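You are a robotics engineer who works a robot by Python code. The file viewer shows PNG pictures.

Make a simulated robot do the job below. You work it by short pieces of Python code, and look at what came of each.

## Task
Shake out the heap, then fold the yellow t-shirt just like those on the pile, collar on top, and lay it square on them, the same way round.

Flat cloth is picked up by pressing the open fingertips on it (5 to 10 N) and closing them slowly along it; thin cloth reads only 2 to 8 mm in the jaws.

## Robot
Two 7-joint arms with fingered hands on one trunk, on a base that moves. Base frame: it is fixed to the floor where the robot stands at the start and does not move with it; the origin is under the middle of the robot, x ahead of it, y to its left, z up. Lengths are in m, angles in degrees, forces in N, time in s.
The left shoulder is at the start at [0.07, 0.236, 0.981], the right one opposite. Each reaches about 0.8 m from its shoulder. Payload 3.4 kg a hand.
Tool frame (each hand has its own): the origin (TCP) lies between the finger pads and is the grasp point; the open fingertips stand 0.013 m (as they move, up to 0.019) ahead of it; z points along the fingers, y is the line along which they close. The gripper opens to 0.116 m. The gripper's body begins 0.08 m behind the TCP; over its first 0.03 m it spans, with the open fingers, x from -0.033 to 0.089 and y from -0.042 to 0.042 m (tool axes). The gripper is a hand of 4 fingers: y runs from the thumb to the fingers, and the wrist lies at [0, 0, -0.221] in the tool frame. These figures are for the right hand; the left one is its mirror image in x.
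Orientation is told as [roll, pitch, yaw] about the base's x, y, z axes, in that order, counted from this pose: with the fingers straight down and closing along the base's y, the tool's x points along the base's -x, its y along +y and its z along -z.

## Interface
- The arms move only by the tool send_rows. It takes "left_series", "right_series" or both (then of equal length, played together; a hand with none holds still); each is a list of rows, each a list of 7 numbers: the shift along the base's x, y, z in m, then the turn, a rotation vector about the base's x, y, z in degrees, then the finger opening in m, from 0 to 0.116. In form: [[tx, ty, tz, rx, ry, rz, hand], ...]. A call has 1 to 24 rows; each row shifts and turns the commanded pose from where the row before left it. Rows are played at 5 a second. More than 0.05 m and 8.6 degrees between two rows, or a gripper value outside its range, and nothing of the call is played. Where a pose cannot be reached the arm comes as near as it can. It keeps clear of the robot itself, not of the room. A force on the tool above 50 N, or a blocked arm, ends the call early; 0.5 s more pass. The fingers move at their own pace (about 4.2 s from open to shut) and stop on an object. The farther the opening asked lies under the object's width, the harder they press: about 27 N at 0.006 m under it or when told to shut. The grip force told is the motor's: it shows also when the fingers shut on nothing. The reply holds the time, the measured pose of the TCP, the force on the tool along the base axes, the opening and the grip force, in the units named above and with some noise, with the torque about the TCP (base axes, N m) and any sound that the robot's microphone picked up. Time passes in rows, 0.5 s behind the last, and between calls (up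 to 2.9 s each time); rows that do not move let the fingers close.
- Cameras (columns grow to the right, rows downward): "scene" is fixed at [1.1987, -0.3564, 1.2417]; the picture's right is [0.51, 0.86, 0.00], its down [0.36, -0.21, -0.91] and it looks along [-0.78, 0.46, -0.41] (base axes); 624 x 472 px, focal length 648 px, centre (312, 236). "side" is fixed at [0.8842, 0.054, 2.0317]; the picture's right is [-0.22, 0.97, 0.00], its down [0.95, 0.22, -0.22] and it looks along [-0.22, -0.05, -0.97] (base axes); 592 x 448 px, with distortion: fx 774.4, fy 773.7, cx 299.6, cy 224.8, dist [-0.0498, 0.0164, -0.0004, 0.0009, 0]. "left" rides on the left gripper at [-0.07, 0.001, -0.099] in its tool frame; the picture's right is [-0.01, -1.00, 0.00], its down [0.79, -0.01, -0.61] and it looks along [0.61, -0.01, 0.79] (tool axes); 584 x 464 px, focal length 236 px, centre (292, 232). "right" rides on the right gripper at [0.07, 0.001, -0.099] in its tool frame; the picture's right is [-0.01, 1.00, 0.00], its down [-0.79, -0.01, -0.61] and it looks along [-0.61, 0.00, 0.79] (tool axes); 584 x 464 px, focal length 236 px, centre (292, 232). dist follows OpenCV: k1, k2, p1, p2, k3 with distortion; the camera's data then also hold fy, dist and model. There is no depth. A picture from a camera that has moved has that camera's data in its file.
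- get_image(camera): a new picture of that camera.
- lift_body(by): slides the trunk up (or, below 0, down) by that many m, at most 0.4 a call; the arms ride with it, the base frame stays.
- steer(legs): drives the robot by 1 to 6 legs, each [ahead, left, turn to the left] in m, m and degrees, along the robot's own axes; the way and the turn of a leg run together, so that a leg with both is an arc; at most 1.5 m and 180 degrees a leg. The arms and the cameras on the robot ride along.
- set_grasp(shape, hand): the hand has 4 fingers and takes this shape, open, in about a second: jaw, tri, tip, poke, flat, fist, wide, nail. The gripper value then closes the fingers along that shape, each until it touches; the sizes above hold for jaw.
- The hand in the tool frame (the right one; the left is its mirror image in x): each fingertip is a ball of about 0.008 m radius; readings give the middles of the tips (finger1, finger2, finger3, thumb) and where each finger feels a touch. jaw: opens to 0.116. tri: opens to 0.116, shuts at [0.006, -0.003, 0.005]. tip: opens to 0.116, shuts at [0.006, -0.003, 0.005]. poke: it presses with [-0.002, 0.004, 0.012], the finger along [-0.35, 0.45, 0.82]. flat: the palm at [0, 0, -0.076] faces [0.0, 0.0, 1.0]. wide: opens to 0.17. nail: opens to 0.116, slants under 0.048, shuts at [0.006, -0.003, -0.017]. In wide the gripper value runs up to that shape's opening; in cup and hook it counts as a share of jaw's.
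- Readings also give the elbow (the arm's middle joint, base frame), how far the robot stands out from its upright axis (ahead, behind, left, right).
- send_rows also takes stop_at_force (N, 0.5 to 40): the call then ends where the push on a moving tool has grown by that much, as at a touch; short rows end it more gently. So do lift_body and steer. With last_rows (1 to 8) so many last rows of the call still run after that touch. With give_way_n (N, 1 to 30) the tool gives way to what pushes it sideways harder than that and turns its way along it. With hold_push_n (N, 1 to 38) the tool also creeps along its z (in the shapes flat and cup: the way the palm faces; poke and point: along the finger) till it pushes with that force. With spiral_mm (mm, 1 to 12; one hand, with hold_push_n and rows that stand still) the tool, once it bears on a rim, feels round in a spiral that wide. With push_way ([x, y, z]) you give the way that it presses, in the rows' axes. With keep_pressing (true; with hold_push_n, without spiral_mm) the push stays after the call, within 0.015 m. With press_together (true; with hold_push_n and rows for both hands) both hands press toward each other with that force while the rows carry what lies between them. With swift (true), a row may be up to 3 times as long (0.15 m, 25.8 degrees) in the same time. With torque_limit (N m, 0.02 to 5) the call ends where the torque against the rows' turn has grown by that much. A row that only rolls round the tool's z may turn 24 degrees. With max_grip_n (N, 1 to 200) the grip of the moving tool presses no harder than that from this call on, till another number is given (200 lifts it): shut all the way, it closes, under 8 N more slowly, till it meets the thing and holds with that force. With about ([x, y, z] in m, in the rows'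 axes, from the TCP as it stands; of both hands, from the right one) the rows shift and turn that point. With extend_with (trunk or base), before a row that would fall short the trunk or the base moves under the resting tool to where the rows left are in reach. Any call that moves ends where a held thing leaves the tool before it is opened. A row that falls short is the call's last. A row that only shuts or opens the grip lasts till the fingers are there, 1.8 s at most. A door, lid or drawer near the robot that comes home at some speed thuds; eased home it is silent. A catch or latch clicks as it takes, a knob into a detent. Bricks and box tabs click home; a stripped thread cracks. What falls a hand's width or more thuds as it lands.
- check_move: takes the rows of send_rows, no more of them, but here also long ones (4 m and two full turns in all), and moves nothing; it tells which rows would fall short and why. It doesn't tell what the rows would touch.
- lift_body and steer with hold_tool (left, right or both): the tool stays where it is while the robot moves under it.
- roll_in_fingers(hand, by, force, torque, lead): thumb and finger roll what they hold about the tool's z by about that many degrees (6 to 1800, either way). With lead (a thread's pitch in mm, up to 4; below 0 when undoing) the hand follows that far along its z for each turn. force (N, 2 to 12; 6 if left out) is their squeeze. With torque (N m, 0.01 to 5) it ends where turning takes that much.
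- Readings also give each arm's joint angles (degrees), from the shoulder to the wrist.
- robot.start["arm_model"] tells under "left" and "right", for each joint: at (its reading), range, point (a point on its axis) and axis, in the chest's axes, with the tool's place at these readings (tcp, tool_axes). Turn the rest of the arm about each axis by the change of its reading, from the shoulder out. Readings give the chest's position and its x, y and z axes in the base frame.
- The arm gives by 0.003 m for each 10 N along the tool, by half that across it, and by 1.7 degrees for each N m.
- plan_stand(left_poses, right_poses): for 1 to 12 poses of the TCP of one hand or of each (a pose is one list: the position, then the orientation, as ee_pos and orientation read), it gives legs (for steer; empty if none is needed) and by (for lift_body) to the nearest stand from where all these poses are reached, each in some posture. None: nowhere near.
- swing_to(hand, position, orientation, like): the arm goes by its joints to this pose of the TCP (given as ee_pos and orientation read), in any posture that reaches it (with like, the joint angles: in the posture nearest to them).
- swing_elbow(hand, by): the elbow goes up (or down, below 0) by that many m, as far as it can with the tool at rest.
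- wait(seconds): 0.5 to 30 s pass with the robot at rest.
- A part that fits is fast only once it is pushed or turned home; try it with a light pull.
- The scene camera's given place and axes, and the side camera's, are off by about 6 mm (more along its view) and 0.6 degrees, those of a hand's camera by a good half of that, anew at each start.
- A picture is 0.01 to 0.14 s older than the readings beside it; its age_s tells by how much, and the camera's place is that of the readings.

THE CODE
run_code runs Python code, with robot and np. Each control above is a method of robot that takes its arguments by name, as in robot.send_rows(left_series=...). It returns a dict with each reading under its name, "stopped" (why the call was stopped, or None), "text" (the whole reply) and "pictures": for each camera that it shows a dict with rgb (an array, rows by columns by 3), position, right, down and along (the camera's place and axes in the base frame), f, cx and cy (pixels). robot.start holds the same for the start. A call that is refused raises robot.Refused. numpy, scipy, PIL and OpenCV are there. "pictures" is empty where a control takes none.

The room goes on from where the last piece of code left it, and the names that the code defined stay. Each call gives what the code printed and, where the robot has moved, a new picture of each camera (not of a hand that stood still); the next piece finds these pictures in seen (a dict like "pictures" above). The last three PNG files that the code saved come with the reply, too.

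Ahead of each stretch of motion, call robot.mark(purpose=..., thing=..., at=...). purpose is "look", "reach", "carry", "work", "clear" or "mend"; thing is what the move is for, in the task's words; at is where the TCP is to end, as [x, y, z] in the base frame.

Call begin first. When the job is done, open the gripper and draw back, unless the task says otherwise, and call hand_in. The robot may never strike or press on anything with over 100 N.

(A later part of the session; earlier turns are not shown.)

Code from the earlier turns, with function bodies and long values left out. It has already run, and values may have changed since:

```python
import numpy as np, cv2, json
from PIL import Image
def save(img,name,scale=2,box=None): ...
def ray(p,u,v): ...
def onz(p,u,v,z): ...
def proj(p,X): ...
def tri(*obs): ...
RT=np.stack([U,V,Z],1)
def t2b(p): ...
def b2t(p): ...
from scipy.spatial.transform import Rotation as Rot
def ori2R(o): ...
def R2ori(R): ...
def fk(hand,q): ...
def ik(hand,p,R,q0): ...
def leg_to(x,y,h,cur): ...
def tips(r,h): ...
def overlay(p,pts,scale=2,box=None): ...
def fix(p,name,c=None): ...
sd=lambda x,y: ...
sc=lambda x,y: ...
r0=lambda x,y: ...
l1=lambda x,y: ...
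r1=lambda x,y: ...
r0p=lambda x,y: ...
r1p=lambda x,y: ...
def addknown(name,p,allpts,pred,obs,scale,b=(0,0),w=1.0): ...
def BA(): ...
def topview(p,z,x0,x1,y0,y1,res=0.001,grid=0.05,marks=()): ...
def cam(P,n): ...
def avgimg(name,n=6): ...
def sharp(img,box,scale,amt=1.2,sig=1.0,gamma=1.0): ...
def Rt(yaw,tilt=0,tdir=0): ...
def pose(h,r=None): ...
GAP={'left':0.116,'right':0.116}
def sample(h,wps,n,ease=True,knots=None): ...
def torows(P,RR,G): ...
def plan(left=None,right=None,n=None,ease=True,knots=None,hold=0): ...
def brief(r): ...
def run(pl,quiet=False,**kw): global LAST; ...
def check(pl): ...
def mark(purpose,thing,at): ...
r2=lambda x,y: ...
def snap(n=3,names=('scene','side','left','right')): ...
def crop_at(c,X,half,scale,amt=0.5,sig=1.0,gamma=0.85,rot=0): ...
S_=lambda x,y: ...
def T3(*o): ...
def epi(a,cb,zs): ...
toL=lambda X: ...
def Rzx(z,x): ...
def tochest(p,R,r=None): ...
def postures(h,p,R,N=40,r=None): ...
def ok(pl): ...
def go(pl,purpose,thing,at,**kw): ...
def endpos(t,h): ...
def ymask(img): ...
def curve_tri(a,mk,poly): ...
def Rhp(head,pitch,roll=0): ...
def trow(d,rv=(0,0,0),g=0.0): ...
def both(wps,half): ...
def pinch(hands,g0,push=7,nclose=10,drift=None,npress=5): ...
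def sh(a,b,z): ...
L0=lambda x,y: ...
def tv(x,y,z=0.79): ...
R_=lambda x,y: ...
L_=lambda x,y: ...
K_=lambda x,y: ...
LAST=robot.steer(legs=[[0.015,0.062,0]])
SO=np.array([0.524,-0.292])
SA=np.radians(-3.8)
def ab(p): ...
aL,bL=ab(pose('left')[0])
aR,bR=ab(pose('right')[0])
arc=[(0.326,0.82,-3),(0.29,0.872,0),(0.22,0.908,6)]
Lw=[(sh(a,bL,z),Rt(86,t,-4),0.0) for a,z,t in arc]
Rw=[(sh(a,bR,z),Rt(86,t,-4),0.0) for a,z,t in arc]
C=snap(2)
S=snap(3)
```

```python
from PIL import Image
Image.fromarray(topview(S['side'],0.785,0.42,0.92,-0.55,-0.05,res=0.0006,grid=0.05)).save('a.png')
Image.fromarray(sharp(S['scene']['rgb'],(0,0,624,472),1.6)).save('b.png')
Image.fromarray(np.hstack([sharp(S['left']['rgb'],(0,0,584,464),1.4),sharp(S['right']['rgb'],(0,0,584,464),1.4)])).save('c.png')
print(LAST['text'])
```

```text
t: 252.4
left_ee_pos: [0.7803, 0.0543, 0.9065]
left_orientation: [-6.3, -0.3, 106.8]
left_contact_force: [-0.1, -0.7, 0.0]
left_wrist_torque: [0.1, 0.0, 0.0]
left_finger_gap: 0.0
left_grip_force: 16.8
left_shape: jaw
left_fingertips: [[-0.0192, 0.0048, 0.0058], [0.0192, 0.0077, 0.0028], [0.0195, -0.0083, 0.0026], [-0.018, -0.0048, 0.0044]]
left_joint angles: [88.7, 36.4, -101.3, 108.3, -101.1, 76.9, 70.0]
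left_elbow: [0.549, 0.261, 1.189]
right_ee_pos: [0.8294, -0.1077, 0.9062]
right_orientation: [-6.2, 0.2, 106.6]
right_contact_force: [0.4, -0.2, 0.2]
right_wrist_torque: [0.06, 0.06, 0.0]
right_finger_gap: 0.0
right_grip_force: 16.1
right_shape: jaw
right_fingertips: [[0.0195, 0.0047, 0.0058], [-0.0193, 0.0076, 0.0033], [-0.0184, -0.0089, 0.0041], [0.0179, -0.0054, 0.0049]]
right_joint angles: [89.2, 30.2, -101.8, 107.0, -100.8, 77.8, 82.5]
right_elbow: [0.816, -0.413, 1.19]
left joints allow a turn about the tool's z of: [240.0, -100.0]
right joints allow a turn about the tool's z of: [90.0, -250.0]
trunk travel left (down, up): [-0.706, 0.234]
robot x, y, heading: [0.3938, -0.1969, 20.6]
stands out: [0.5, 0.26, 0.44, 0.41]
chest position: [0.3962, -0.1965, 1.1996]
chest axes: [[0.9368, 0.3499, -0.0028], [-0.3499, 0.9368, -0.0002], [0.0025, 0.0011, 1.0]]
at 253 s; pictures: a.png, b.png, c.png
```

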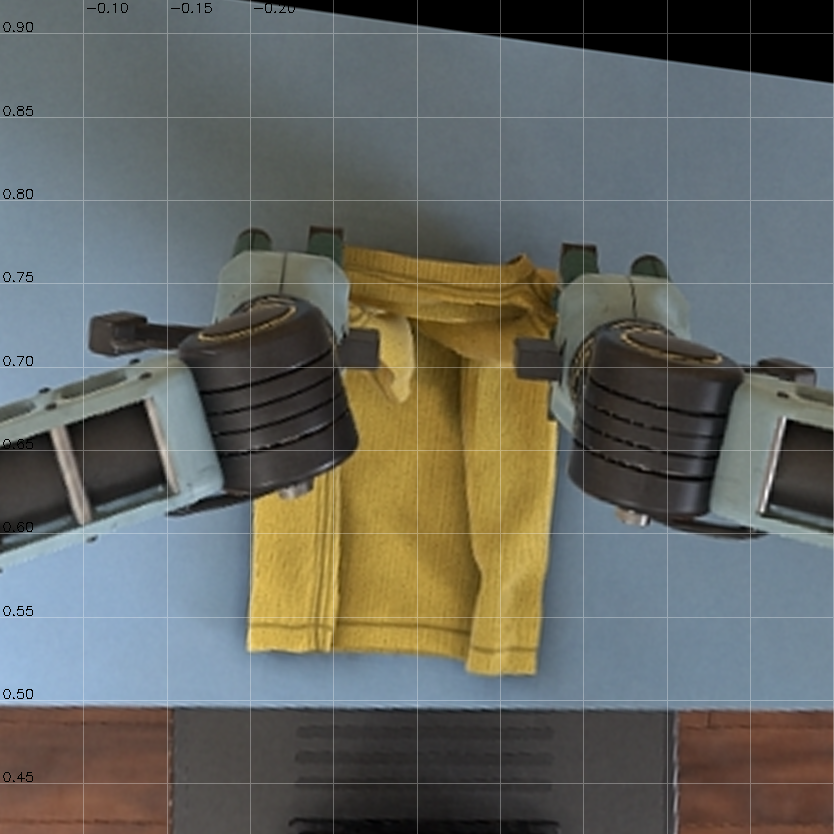

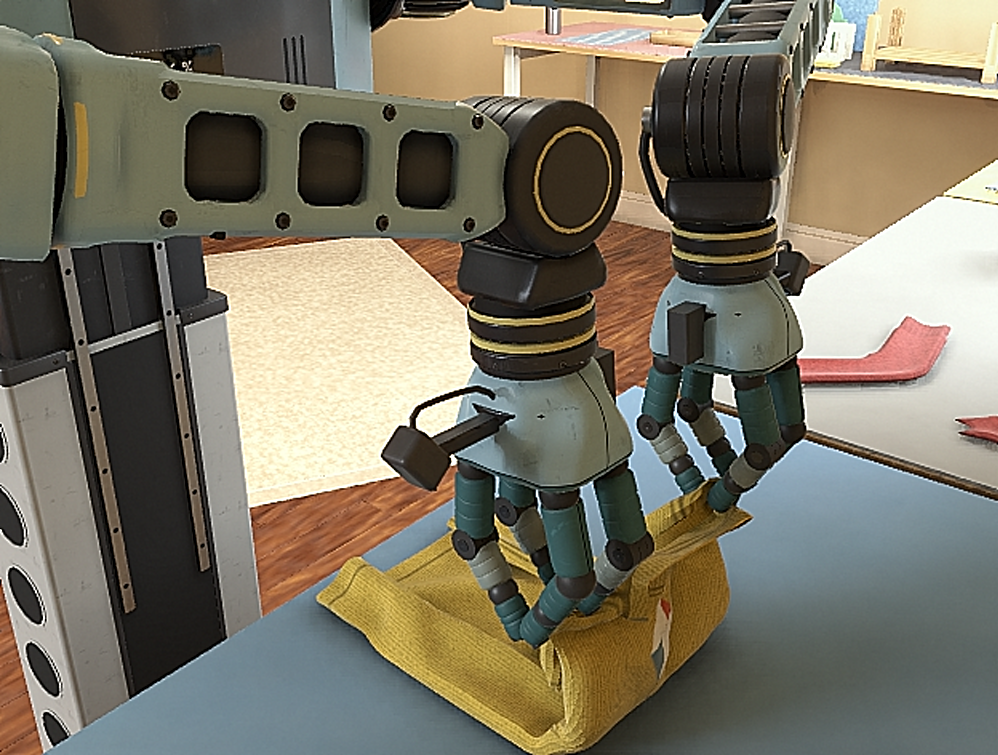

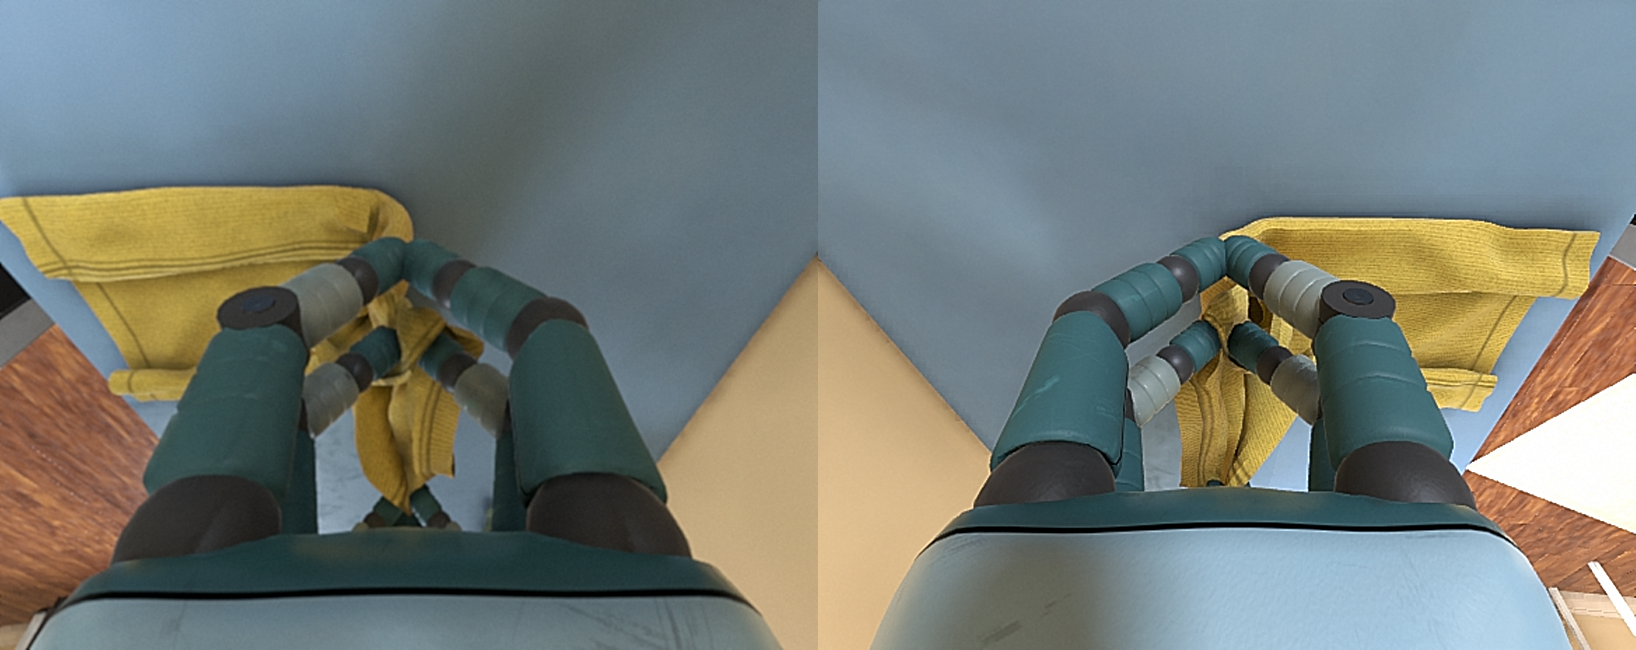

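```python
SO=np.array([0.526,-0.286]); SA=np.radians(-4.7)
print(ab(pose('left')[0]),ab(pose('right')[0]))
def arc(b,pts): return [(sh(a,b,z),Rt(90-4.7,t,-4.7),0.0) for a,z,t in pts]
for T in (10,15,20,25,30):
    pts=[(0.15,0.910,6+(T-6)*0.35),(0.09,0.878,6+(T-6)*0.75),(0.045,0.835,T)]
    pl=plan(left=arc(0.082,pts),right=arc(-0.086,pts),n=12)
    print(T,ok(pl))
```

```text
[0.21737393 0.07905532] [ 0.21991863 -0.09020287]
10 (True, 'every row is in reach')
15 (True, 'every row is in reach')
20 (True, 'every row is in reach')
25 (False, 'left hand would fall short: row 9, 10 (row 9: joint 4 at its end (1 is at the shoulder); short by 0.007 m and 1.0 degrees; the last pose is in reach with the trunk moved by 0.05 m; with extend_with the robot looks for a place from which the rows are in reach)')
30 (False, 'left hand would fall short: row 8, 9, 10 (row 8: joint 4 at its end (1 is at the shoulder); short by 0.006 m and 1.0 degrees; the last pose is in reach with the trunk moved by 0.05 m; with extend_with the robot looks for a place from which the rows are in reach)')
at 253 s; pictures: scene, side
```

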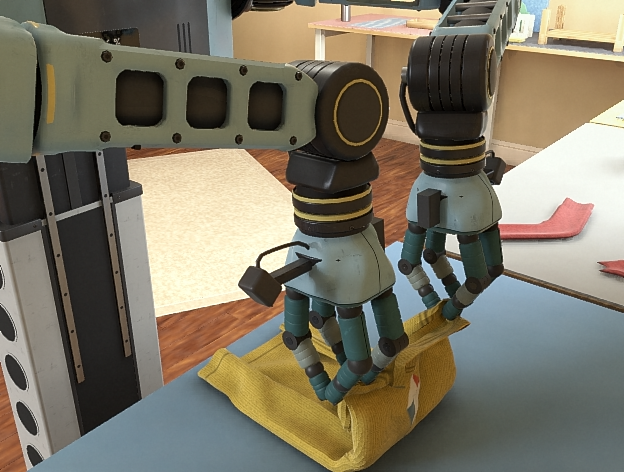

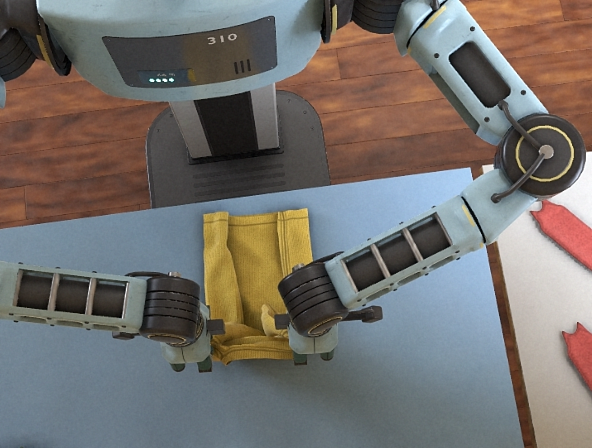

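```python
T=18
pts=[(0.15,0.910,6+(T-6)*0.35),(0.09,0.878,6+(T-6)*0.75),(0.045,0.835,T)]
pl=plan(left=arc(0.082,pts),right=arc(-0.087,pts),n=13)
r=go(pl,'work','yellow t-shirt: fold in half, collar end over to the hem',sh(0.045,0.082,0.835))
S=snap(3)
Image.fromarray(topview(S['side'],0.795,0.45,0.80,-0.48,-0.10,res=0.0005,grid=0.05)).save('a.png')
Image.fromarray(sharp(S['scene']['rgb'],(120,230,500,472),2.8)).save('b.png')
Image.fromarray(np.hstack([sharp(S['left']['rgb'],(0,0,584,464),1.4),sharp(S['right']['rgb'],(0,0,584,464),1.4)])).save('c.png')
```

```text
t 256.9 stopped None
left [ 0.577  -0.2086  0.8352] z [ 0.3  -0.02 -0.95] y [-0.95  0.08 -0.3 ] F [ 0.2  0.2 -1.6] gap 0.0 grip 16.1 q [78, 43, -121, 144, -146, 81, 107]
right [ 0.564  -0.3763  0.8352] z [ 0.3  -0.03 -0.95] y [-0.95  0.08 -0.3 ] F [-0.3  0.4  1.6] gap 0.0 grip 15.9 q [80, 20, -119, 135, -135, 86, 128]
  | left joints allow a turn about the tool's z of: [310.0, -100.0]
  | right joints allow a turn about the tool's z of: [80.0, -200.0]
at 257 s; pictures: scene, right, left, side, a.png, b.png, c.png
```

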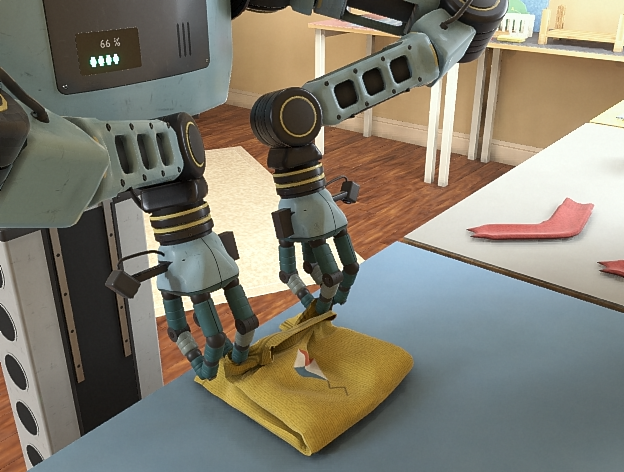

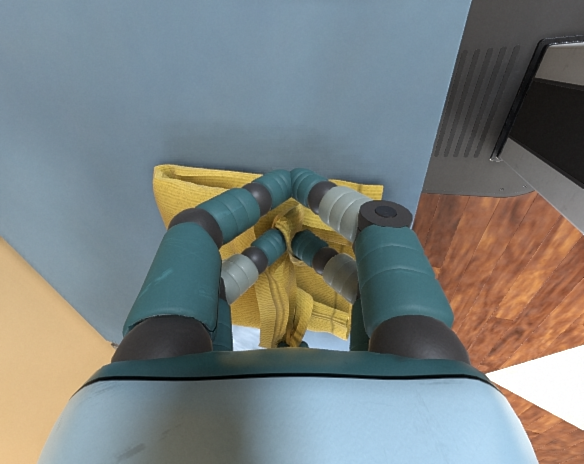

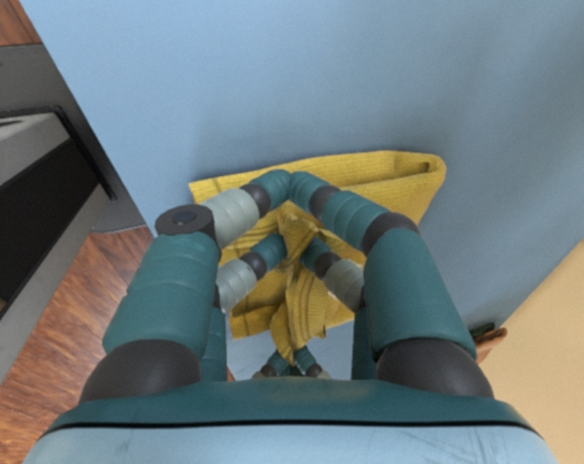

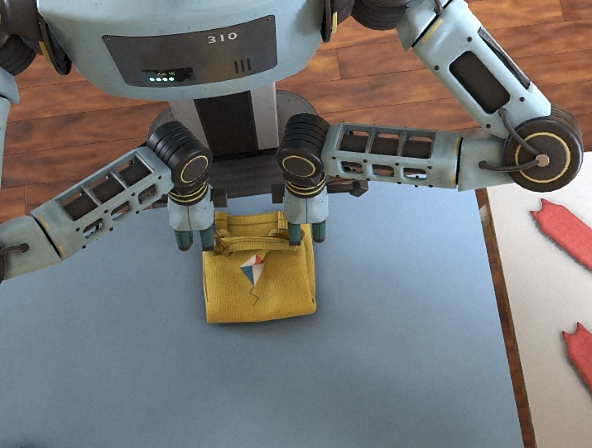

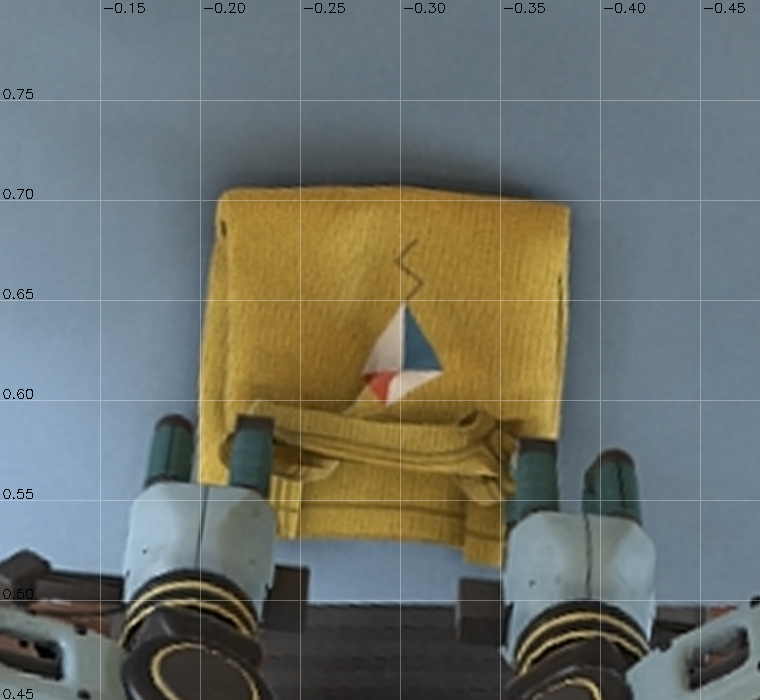

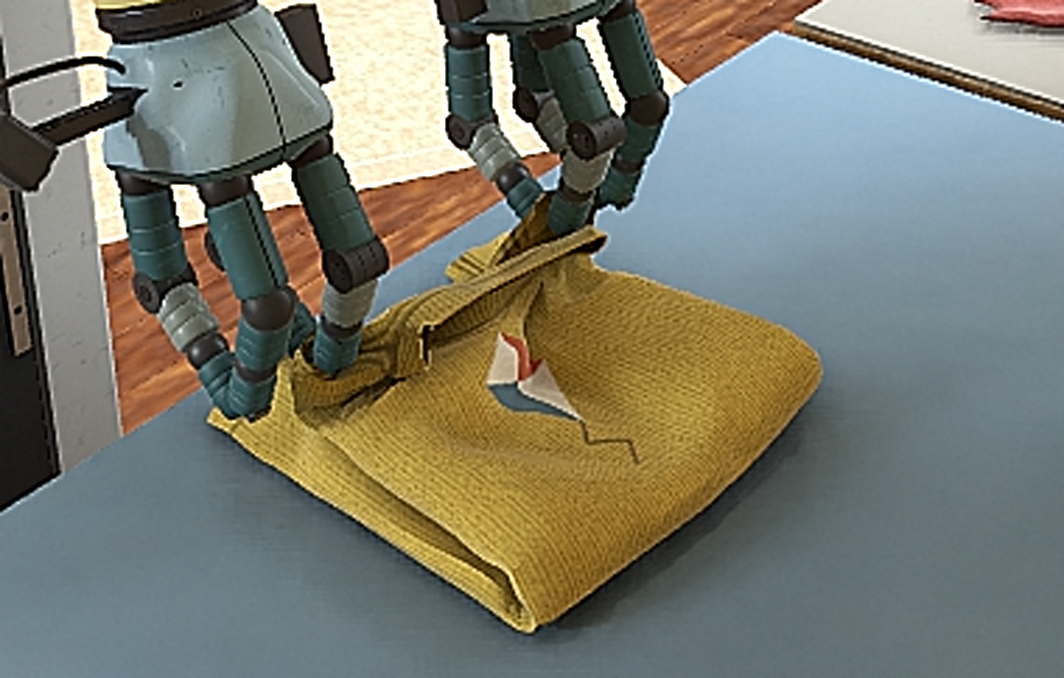

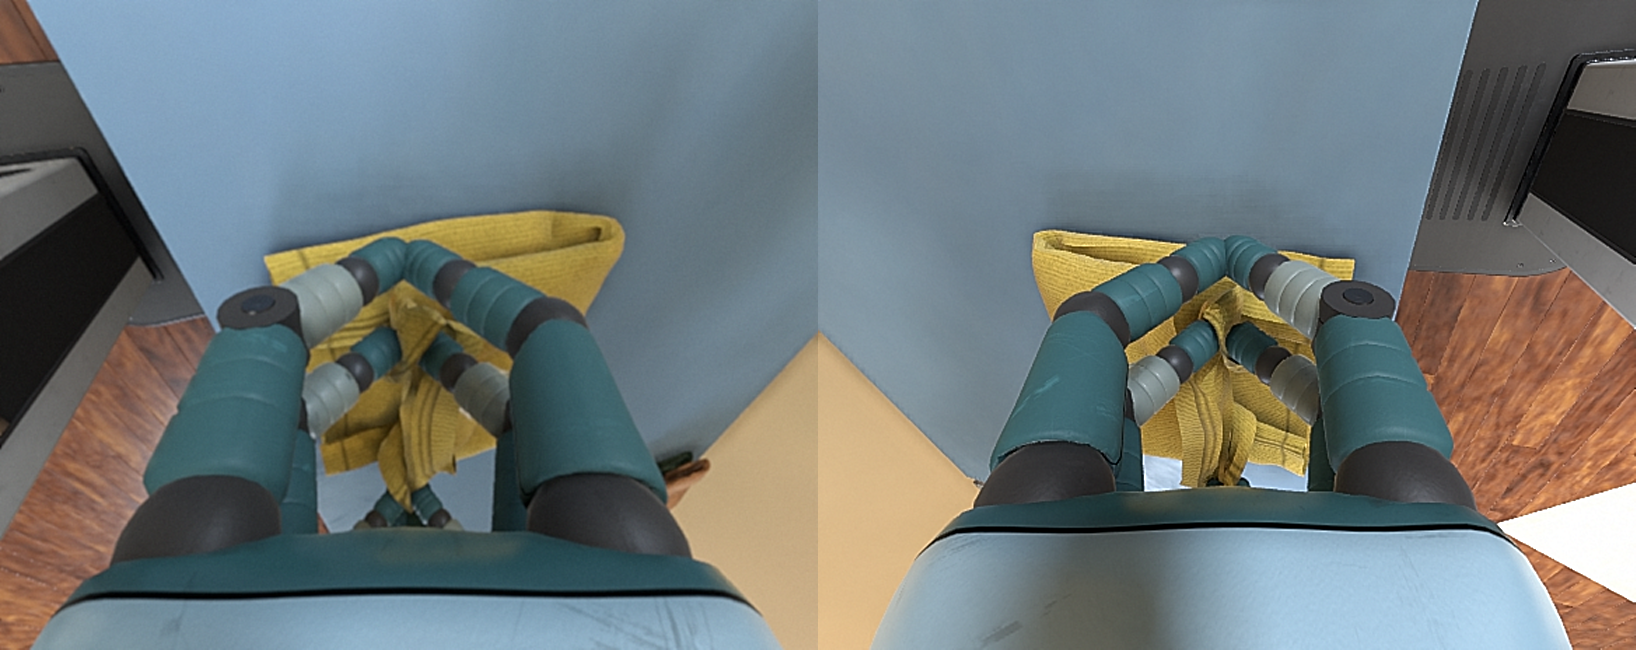

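```python
S=snap(6)
Image.fromarray(sharp(S['scene']['rgb'],(185,285,365,405),6)).save('a.png')
Image.fromarray(np.hstack([sharp(S['left']['rgb'],(210,160,370,390),4.2),sharp(S['right']['rgb'],(210,160,370,360),4.2*230/200)[:966]])).save('b.png')
Image.fromarray(sharp(S['side']['rgb'],(170,190,340,330),6)).save('c.png')
for h in('left','right'): print(h,(tips(LAST,h)@RT).round(4))
```

```text
left [[ 0.5758 -0.1893  0.8282]
 [ 0.569  -0.2272  0.8302]
 [ 0.5854 -0.2277  0.8355]
 [ 0.5844 -0.1912  0.8325]]
right [[ 0.5597 -0.3956  0.8283]
 [ 0.5596 -0.3576  0.8308]
 [ 0.5751 -0.3588  0.834 ]
 [ 0.5692 -0.3947  0.8322]]
at 257 s; pictures: a.png, b.png, c.png
```

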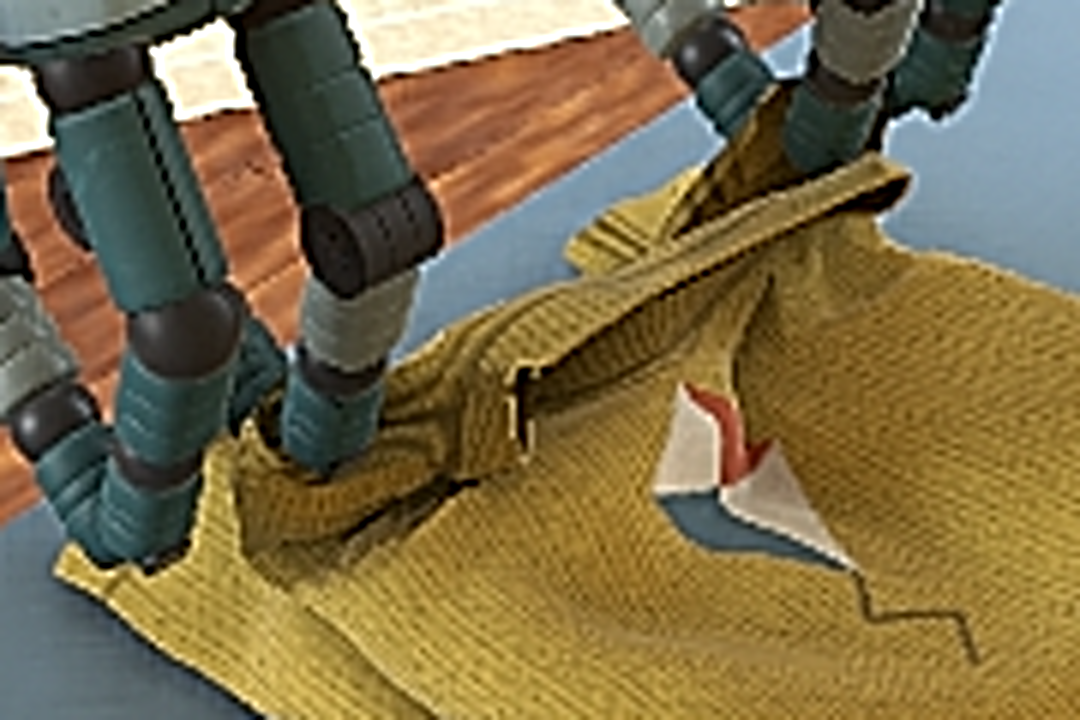

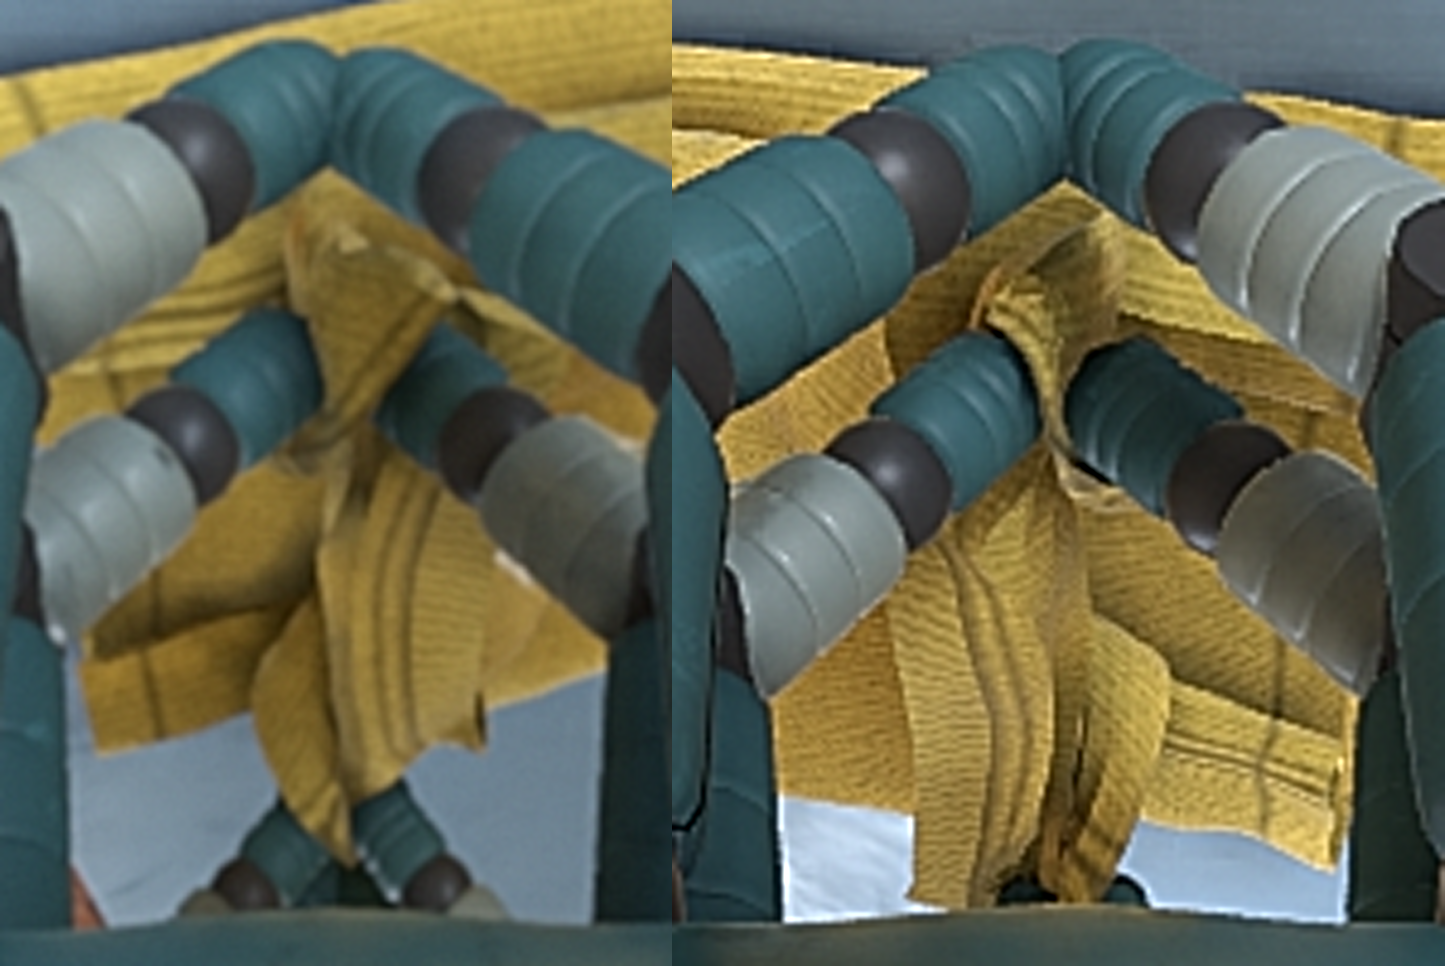

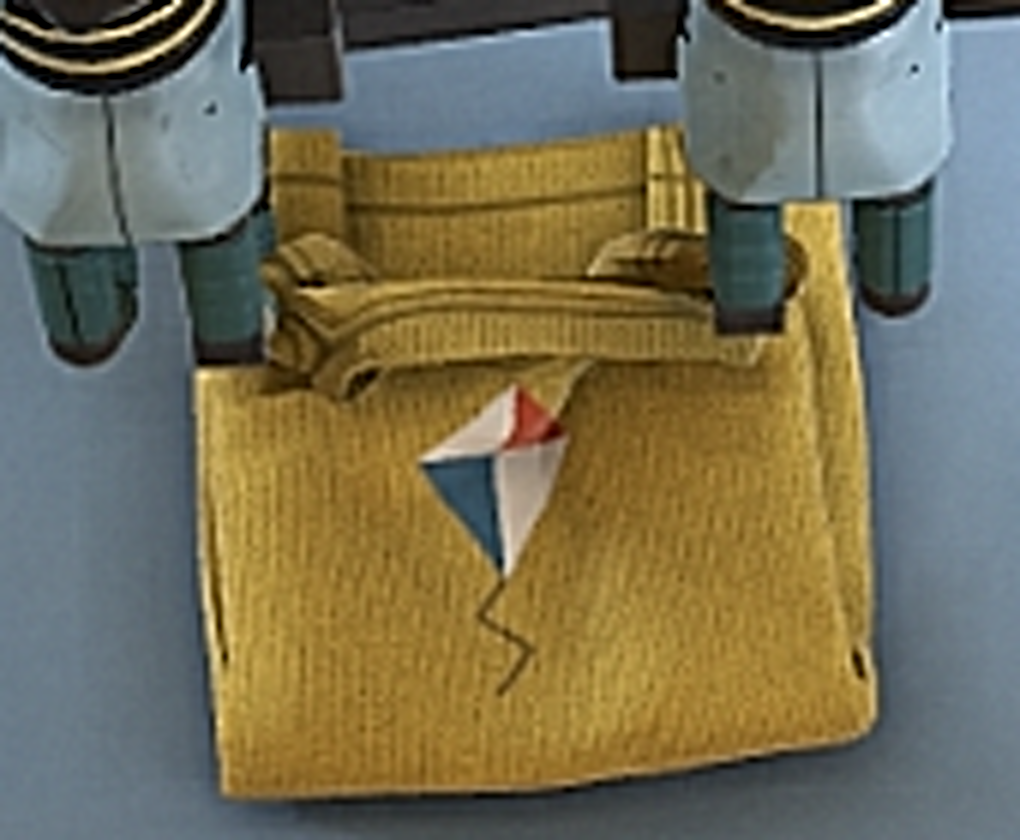

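```python
def arc2(b,pts): return [(sh(a,b,z),Rt(90-4.7,t,-4.7),g) for a,z,t,g in pts]
pts=[(0.037,0.824,18,0.0)]
pl1=plan(left=arc2(0.083,pts),right=arc2(-0.087,pts),n=3)
print(ok(pl1))
# release rows: open slowly while drawing toward the robot, then up and out
def rel(b,out):
    P=[(0.034,0,0.824,18,0.008),(0.030,0,0.824,18,0.014),(0.026,0,0.824,18,0.020),(0.022,0,0.824,17,0.026),(0.016,0,0.825,16,0.030),(0.008,0,0.828,14,0.032),(0.000,0,0.833,12,0.032),(-0.008,0.003,0.843,10,0.034),(-0.012,0.010,0.860,7,0.038),(-0.012,0.020,0.880,4,0.044),(-0.010,0.028,0.895,2,0.05)]
    return [(sh(a,b+out*db,z),Rt(90-4.7,t,-4.7),g) for a,db,z,t,g in P]
def rows_from(h,wps,start=None):
    p0,Rr0=start or pose(h)
    P=np.array([p0]+[w[0] for w in wps]); RR=Rot.from_matrix(np.array([Rr0]+[w[1] for w in wps])); G=np.array([GAP[h]]+[w[2] for w in wps])
    return torows(P,RR,G)
full={'left_series':rows_from('left',arc2(0.083,[(0.042,0.830,18,0.0),(0.037,0.824,18,0.0)])+rel(0.083,1)),
      'right_series':rows_from('right',arc2(-0.087,[(0.042,0.830,18,0.0),(0.037,0.824,18,0.0)])+rel(-0.087,-1))}
print(ok(full))
```

```text
(True, 'every row is in reach')
(False, 'left hand would fall short: row 6, 8, 9, 10, 11, 12, 13 (row 6: joint 4 at its end (1 is at the shoulder); short by 0.006 m and 1.0 degrees; the last pose is in reach with the trunk moved by 0.1 m; with extend_with the robot looks for a place from which the rows are in reach)')
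at 257 s; pictures: scene, side
```

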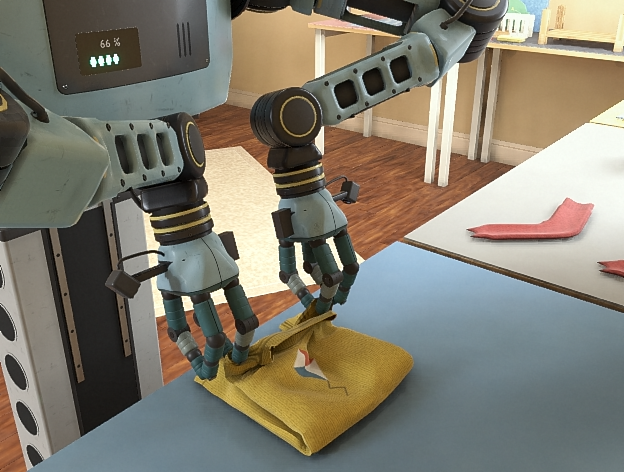

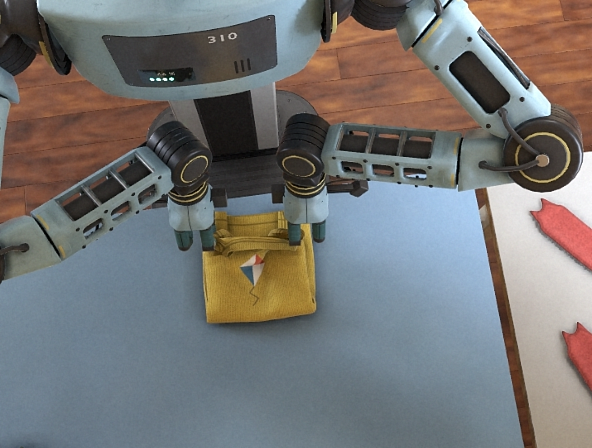

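```python
def rel(b,out):
    P=[(0.035,0,0.824,16,0.008),(0.031,0,0.824,14.5,0.014),(0.027,0,0.824,13,0.020),(0.022,0,0.824,11,0.026),(0.016,0,0.825,8.5,0.030),(0.008,0,0.828,5.5,0.032),(0.000,0,0.833,2,0.032),(-0.007,0.003,0.843,-1,0.034),(-0.008,0.010,0.860,-4,0.038),(-0.004,0.020,0.878,-6,0.044),(0.0,0.028,0.890,-7,0.05)]
    return [(sh(a,b+out*db,z),Rt(90-4.7,t,-4.7),g) for a,db,z,t,g in P]
full={'left_series':rows_from('left',arc2(0.083,[(0.042,0.830,18,0.0),(0.037,0.824,17,0.0)])+rel(0.083,1)),
      'right_series':rows_from('right',arc2(-0.087,[(0.042,0.830,18,0.0),(0.037,0.824,17,0.0)])+rel(-0.087,-1))}
print(ok(full))
r=go(full,'clear','yellow t-shirt: let the collar end go on the hem',sh(0.0,0.11,0.89))
if r:
    S=snap(4)
    Image.fromarray(topview(S['side'],0.795,0.45,0.80,-0.48,-0.10,res=0.0005,grid=0.05)).save('a.png')
    Image.fromarray(sharp(S['scene']['rgb'],(160,270,440,472),3.8)).save('b.png')
    Image.fromarray(np.hstack([sharp(S['left']['rgb'],(0,0,584,464),1.4),sharp(S['right']['rgb'],(0,0,584,464),1.4)])).save('c.png')
```

```text
(False, 'left hand would fall short: row 12 (row 12: joint 4 at its end (1 is at the shoulder); short by 0.022 m and 2.0 degrees; the last pose is in reach with the trunk moved by 0.05 m; with extend_with the robot looks for a place from which the rows are in reach)')
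NOT RUN: left hand would fall short: row 12 (row 12: joint 4 at its end (1 is at the shoulder); short by 0.022 m and 2.0 degrees; the last pose is in reach with the trunk moved by 0.05 m; with extend_with the robot looks for a place from which the rows are in reach)
at 257 s; pictures: scene, side
```

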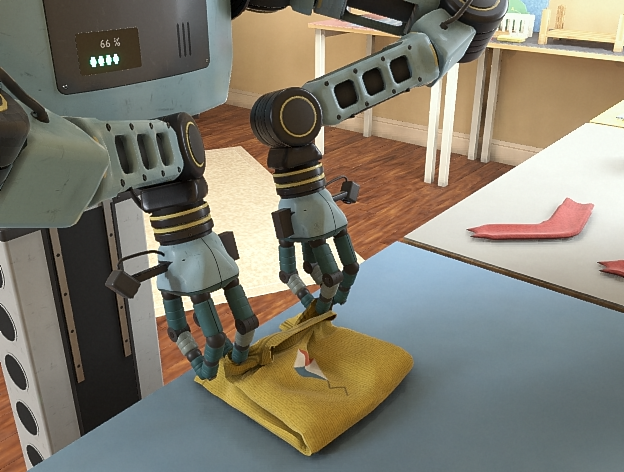

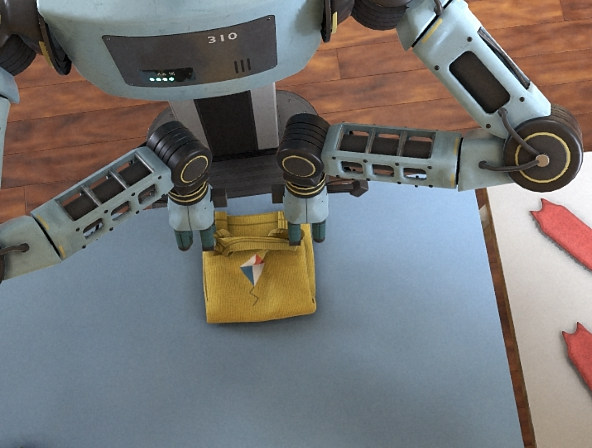

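```python
def rel(b,out):
    P=[(0.035,0,0.824,16,0.008),(0.031,0,0.824,14.5,0.014),(0.027,0,0.824,13,0.020),(0.022,0,0.824,11,0.026),(0.016,0,0.825,8.5,0.030),(0.008,0,0.828,5,0.032),(0.000,0,0.833,1,0.032),(-0.006,0.003,0.843,-3,0.034),(-0.004,0.010,0.858,-7,0.038),(0.004,0.018,0.870,-9,0.044)]
    return [(sh(a,b+out*db,z),Rt(90-4.7,t,-4.7),g) for a,db,z,t,g in P]
full={'left_series':rows_from('left',arc2(0.083,[(0.042,0.830,18,0.0),(0.037,0.824,17,0.0)])+rel(0.083,1)),
      'right_series':rows_from('right',arc2(-0.087,[(0.042,0.830,18,0.0),(0.037,0.824,17,0.0)])+rel(-0.087,-1))}
print(ok(full))
r=go(full,'clear','yellow t-shirt: let the collar end go on the hem',sh(0.004,0.101,0.87))
if r:
    S=snap(4)
    Image.fromarray(topview(S['side'],0.795,0.45,0.80,-0.48,-0.10,res=0.0005,grid=0.05)).save('a.png')
    Image.fromarray(sharp(S['scene']['rgb'],(160,270,440,472),3.8)).save('b.png')
    Image.fromarray(np.hstack([sharp(S['left']['rgb'],(0,0,584,464),1.4),sharp(S['right']['rgb'],(0,0,584,464),1.4)])).save('c.png')
```

```text
(True, 'every row is in reach')
t 260.0 stopped None
left [ 0.5383 -0.1854  0.8704] z [-0.15  0.01 -0.99] y [-0.99  0.08  0.15] F [-0.9 -1.2  0.3] gap 0.0433 grip 0.0 q [83, 51, -110, 141, -104, 78, 86]
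right [ 0.5215 -0.3909  0.8697] z [-0.15  0.01 -0.99] y [-0.98  0.08  0.15] F [-0.1  0.3 -0.4] gap 0.0437 grip 0.1 q [81, 33, -108, 136, -104, 77, 108]
  | left joints allow a turn about the tool's z of: [260.0, -90.0]
  | right joints allow a turn about the tool's z of: [70.0, -280.0]
at 260 s; pictures: scene, right, left, side, a.png, b.png, c.png
```

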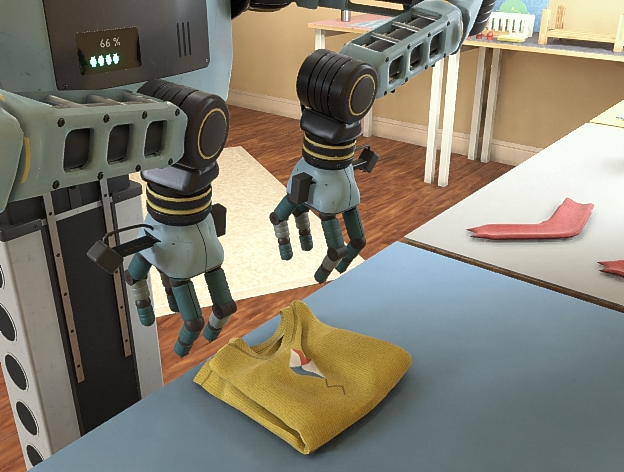

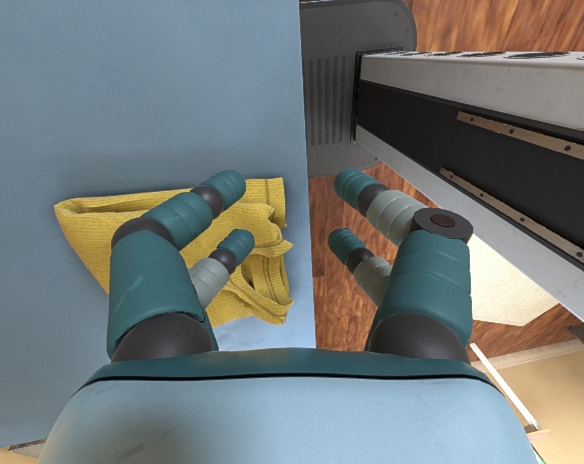

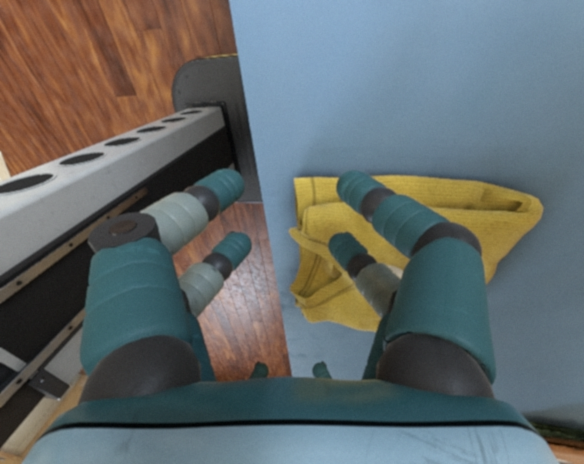

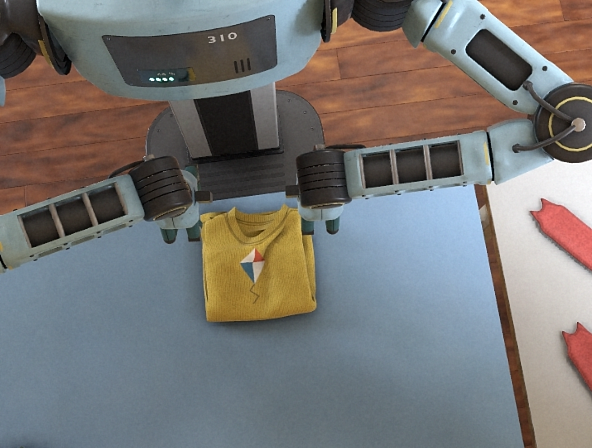

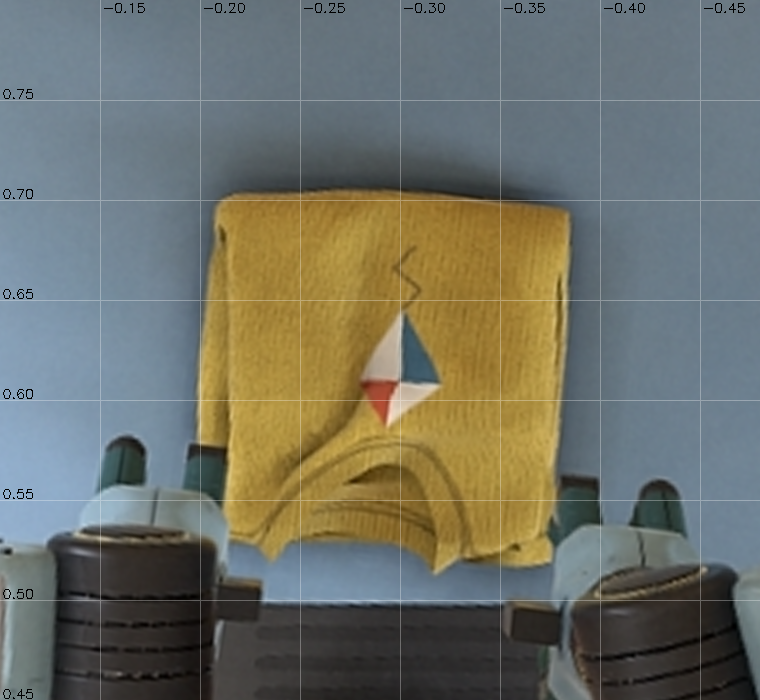

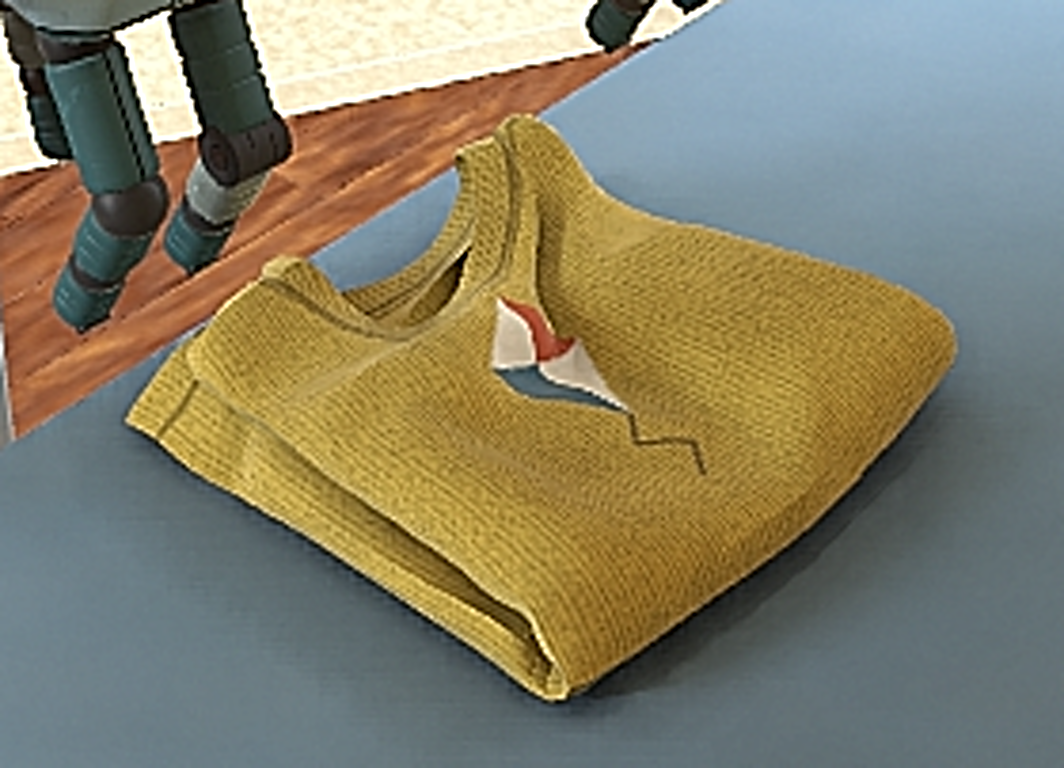

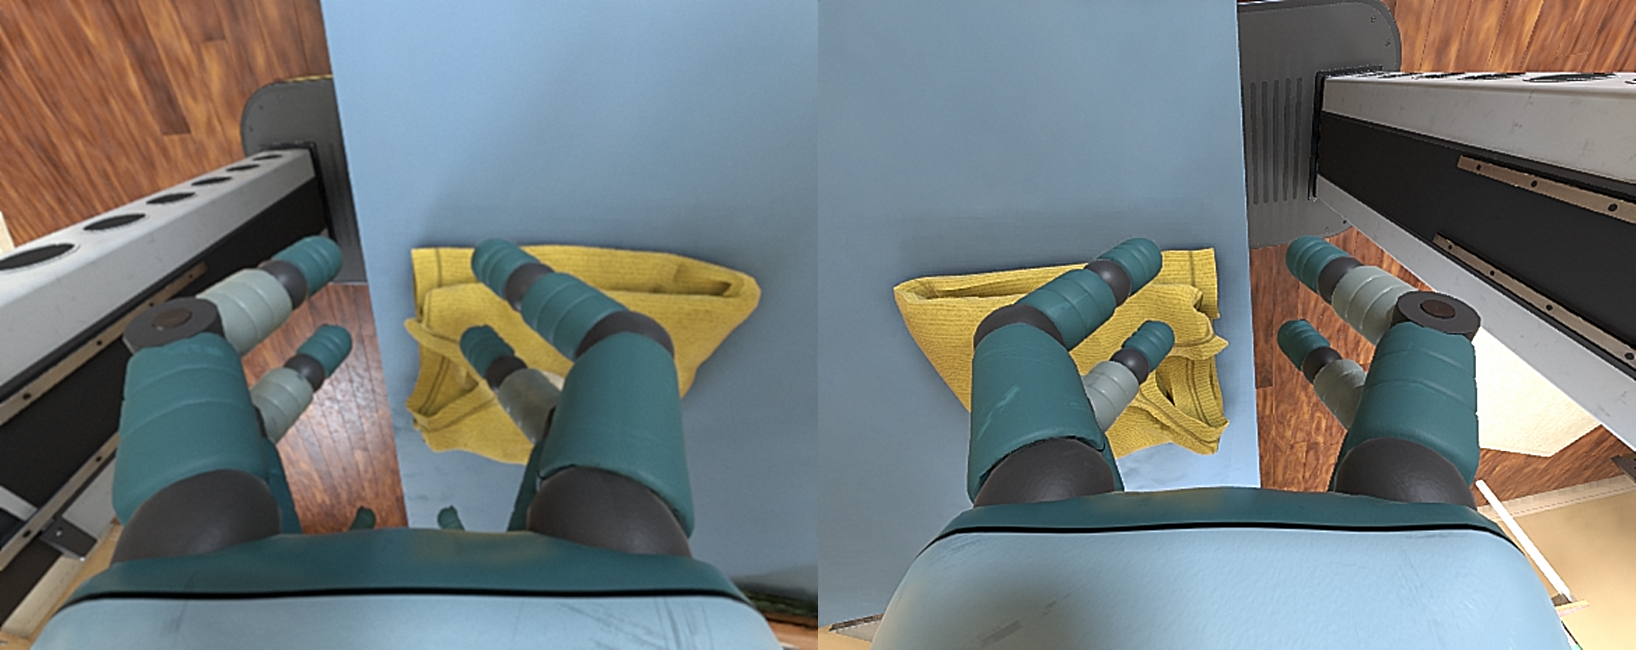

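```python
S=snap(8)
def grid_crop(img,box,scale,step=10,**k):
    im=np.ascontiguousarray(sharp(img,box,scale,**k))
    for x in range((box[0]//step+1)*step,box[2],step):
        X=int((x-box[0])*scale); cv2.line(im,(X,0),(X,8),(255,255,255),1)
        if x%(2*step)==0: cv2.putText(im,str(x),(X-12,22),0,0.45,(255,255,255),1)
    for y in range((box[1]//step+1)*step,box[3],step):
        Y=int((y-box[1])*scale); cv2.line(im,(0,Y),(8,Y),(255,255,255),1)
        if y%(2*step)==0: cv2.putText(im,str(y),(10,Y+4),0,0.45,(255,255,255),1)
    return im
Image.fromarray(grid_crop(S['side']['rgb'],(185,190,335,335),6)).save('a.png')
Image.fromarray(grid_crop(S['left']['rgb'],(270,155,555,345),4.5)).save('b.png')
Image.fromarray(grid_crop(S['right']['rgb'],(40,155,325,345),4.5)).save('c.png')
```

```text
at 260 s; pictures: a.png, b.png, c.png
```

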